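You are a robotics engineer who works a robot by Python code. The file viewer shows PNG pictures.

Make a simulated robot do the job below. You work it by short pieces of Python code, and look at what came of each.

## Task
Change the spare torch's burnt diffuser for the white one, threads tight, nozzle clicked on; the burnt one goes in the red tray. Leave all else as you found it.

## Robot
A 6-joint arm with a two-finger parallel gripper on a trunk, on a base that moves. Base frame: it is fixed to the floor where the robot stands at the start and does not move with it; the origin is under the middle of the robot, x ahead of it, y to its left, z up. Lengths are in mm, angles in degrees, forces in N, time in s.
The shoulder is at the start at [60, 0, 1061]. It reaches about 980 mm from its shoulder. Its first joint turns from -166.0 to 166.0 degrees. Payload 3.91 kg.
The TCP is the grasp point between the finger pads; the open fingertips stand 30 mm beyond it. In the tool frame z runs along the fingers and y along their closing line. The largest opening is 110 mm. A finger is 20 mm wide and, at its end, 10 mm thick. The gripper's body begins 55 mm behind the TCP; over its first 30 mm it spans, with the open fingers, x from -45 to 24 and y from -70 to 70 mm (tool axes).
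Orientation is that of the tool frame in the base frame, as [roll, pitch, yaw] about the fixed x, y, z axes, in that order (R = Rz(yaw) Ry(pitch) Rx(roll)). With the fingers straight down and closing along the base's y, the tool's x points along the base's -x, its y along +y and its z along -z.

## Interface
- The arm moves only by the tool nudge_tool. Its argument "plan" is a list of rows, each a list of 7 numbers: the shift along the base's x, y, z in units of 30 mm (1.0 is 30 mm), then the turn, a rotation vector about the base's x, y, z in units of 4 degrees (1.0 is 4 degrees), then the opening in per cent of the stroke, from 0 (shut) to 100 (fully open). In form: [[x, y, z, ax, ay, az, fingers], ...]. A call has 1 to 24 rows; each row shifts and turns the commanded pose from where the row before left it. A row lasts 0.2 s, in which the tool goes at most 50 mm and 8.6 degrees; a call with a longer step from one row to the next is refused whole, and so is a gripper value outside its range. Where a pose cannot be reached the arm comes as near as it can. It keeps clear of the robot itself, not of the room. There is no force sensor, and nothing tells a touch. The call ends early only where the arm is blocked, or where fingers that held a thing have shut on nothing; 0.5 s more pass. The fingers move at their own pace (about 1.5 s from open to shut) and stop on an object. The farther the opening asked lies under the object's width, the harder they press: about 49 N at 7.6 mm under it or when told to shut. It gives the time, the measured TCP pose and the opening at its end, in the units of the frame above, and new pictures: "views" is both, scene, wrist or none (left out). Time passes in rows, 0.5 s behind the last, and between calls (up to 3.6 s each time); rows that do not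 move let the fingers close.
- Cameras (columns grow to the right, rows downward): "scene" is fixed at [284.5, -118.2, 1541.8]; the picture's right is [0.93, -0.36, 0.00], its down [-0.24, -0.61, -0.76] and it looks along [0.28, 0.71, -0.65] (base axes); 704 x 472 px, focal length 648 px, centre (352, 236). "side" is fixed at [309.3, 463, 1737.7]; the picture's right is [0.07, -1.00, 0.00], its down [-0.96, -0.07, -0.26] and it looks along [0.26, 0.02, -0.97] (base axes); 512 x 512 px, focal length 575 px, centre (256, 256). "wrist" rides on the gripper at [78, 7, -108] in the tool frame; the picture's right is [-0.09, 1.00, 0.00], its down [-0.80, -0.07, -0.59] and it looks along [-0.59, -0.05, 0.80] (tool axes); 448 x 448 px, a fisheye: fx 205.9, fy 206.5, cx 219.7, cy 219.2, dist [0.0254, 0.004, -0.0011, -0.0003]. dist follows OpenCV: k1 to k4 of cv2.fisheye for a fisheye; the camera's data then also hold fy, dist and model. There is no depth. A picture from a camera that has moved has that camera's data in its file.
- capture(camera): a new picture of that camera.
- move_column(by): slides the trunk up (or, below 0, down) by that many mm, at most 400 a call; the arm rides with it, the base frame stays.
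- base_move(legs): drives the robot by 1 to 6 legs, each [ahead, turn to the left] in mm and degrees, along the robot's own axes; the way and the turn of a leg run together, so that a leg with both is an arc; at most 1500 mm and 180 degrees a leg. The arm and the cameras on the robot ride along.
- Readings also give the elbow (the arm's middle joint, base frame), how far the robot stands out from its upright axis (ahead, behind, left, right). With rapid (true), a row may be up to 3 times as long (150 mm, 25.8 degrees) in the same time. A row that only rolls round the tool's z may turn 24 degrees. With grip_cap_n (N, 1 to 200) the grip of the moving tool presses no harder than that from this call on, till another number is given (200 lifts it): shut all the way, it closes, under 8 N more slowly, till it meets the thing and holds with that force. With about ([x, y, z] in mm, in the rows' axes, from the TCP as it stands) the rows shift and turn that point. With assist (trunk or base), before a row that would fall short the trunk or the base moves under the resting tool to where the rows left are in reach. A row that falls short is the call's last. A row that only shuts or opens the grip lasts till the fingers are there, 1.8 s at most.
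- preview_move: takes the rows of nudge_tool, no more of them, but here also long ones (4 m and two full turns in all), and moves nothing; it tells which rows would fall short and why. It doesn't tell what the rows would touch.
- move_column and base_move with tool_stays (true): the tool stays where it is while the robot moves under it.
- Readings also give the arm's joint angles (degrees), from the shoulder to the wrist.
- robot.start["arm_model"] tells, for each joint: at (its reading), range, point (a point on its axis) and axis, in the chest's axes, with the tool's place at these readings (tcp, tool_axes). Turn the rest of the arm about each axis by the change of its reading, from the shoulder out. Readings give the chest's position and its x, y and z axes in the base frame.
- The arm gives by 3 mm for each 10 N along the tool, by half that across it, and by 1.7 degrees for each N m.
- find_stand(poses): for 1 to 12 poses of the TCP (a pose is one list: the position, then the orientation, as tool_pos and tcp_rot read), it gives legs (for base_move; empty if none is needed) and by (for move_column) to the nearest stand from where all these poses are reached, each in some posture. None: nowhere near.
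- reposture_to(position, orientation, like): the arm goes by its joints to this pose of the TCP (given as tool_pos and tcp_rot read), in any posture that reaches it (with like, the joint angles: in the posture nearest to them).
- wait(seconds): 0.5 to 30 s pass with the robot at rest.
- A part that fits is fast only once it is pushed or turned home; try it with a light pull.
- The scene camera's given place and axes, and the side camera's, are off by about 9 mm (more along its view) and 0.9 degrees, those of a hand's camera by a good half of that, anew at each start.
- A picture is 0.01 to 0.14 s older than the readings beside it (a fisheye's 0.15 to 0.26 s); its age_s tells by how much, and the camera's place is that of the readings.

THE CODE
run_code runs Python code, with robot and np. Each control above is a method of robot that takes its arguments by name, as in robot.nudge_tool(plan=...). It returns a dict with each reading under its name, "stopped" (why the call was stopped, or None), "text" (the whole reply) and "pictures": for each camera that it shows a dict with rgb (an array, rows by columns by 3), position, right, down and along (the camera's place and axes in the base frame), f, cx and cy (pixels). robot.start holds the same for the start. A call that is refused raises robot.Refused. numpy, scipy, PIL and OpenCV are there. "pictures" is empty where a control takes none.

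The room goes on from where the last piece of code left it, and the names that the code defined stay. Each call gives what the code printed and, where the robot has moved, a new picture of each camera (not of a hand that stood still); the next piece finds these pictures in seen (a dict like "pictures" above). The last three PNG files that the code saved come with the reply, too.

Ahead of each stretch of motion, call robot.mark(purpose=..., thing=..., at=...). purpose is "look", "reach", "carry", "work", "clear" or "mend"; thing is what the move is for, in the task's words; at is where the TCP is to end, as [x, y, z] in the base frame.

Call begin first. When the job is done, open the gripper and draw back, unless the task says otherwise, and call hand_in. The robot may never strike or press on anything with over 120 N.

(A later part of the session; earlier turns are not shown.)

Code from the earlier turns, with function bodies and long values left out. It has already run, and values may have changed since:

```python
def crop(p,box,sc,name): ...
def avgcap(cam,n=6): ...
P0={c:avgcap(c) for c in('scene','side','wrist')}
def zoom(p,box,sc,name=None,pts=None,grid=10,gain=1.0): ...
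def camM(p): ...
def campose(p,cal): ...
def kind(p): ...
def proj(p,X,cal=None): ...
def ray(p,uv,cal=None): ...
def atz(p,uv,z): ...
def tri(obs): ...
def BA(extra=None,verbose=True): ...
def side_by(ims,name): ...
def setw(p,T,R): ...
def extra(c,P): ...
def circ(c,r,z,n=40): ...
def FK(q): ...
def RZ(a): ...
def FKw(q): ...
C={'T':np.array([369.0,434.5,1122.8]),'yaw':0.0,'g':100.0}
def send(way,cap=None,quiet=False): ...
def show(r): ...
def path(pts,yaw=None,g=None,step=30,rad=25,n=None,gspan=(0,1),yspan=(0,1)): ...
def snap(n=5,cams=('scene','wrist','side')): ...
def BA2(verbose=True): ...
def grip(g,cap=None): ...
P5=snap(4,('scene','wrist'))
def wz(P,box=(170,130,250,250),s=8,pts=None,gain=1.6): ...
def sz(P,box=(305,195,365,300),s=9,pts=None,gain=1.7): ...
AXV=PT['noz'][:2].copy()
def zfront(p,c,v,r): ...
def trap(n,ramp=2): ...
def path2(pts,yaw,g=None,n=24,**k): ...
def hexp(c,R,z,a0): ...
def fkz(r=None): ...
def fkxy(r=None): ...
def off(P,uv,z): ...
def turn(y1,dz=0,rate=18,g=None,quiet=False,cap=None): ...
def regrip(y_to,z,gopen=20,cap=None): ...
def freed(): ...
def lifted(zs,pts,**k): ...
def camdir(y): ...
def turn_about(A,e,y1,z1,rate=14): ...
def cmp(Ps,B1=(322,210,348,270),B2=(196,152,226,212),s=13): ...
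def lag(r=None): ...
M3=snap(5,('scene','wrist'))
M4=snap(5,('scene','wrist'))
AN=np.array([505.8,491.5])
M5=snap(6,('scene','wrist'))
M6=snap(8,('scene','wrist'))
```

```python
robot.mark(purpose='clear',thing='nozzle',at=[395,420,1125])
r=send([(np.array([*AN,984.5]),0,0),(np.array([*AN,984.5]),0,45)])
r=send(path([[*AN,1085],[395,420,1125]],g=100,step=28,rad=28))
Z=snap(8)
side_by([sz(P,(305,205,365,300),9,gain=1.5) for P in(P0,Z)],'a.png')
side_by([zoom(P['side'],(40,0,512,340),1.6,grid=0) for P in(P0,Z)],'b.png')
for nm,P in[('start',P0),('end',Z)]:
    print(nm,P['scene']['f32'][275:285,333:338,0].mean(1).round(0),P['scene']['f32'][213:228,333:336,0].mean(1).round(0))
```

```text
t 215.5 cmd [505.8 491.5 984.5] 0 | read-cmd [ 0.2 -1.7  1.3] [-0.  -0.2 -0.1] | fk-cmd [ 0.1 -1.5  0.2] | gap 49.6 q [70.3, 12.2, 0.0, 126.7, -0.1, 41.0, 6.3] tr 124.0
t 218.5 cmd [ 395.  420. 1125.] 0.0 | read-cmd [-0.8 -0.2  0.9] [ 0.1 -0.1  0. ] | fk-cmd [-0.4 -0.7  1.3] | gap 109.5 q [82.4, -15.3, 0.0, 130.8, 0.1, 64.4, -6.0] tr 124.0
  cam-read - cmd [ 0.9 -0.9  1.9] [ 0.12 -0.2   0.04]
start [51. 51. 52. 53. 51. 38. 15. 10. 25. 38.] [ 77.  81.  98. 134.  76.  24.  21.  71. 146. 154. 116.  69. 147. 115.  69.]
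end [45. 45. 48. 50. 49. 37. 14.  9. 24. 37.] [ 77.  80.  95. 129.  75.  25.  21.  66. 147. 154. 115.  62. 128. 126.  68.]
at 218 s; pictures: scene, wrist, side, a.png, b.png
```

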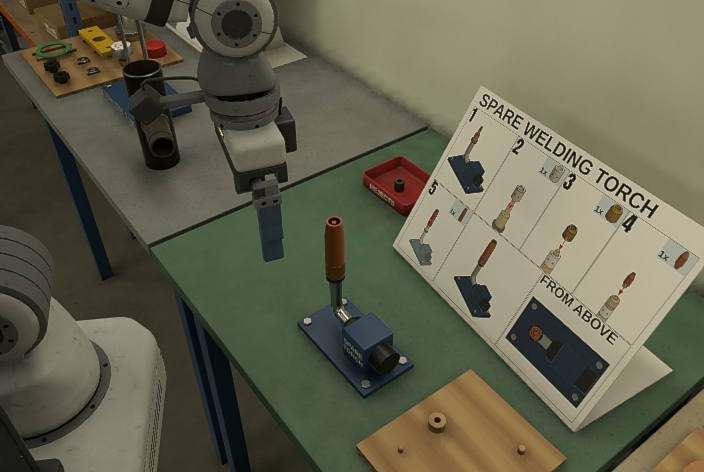

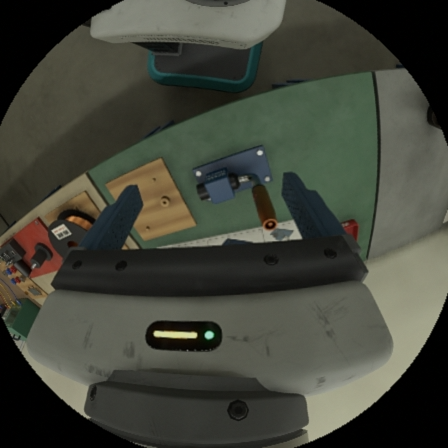

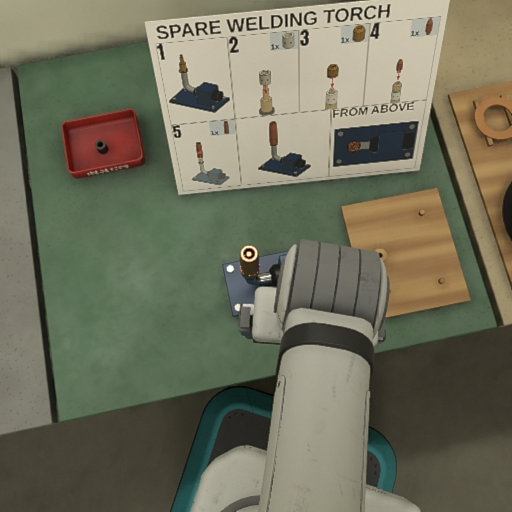

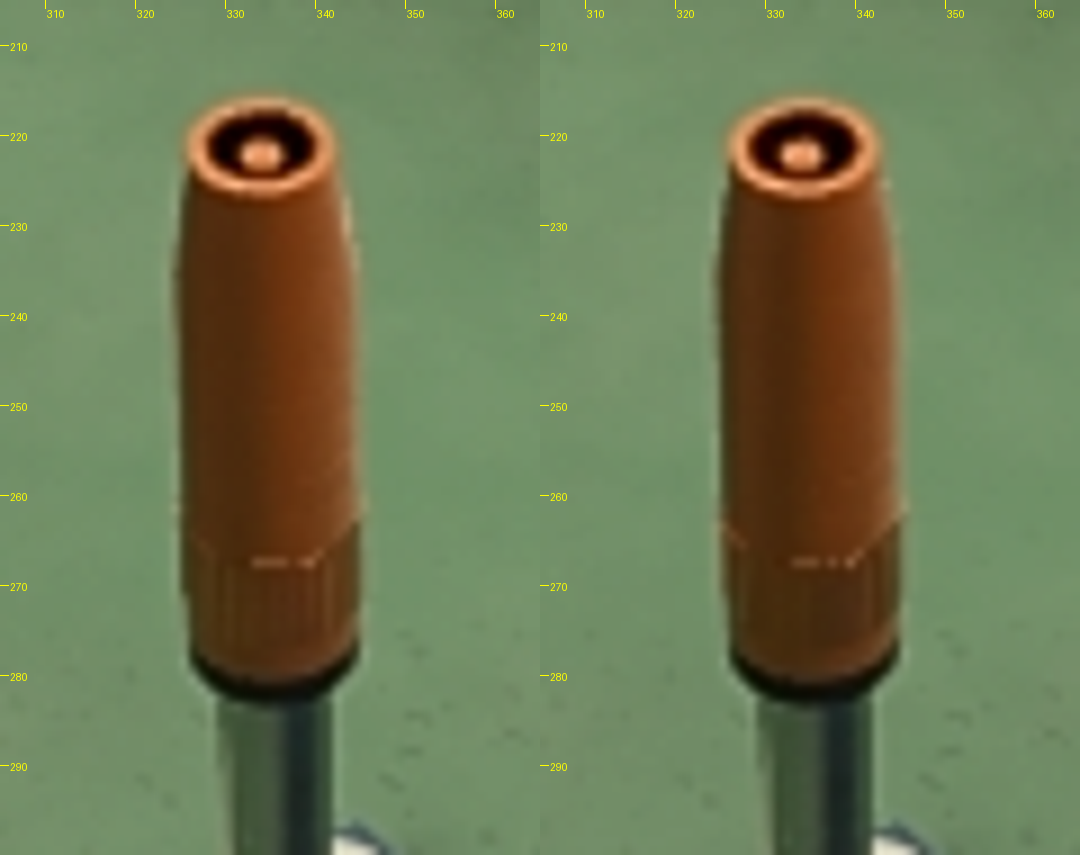

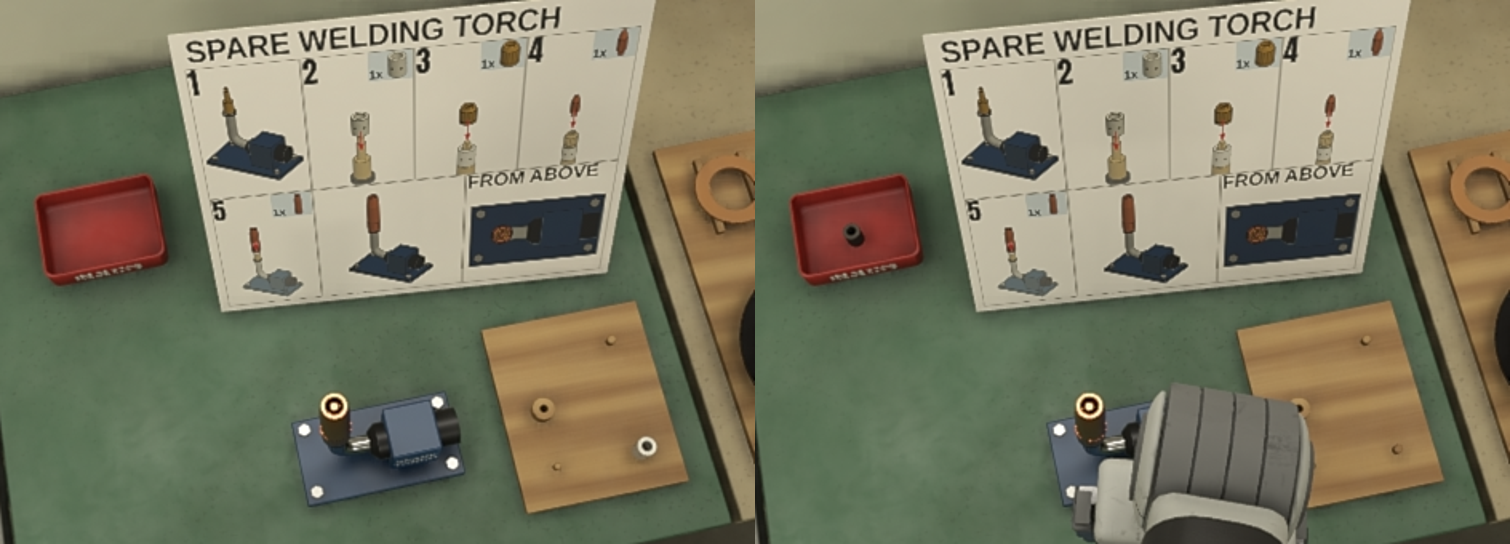

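Request:
hand_in()

```text
Handed in.
```

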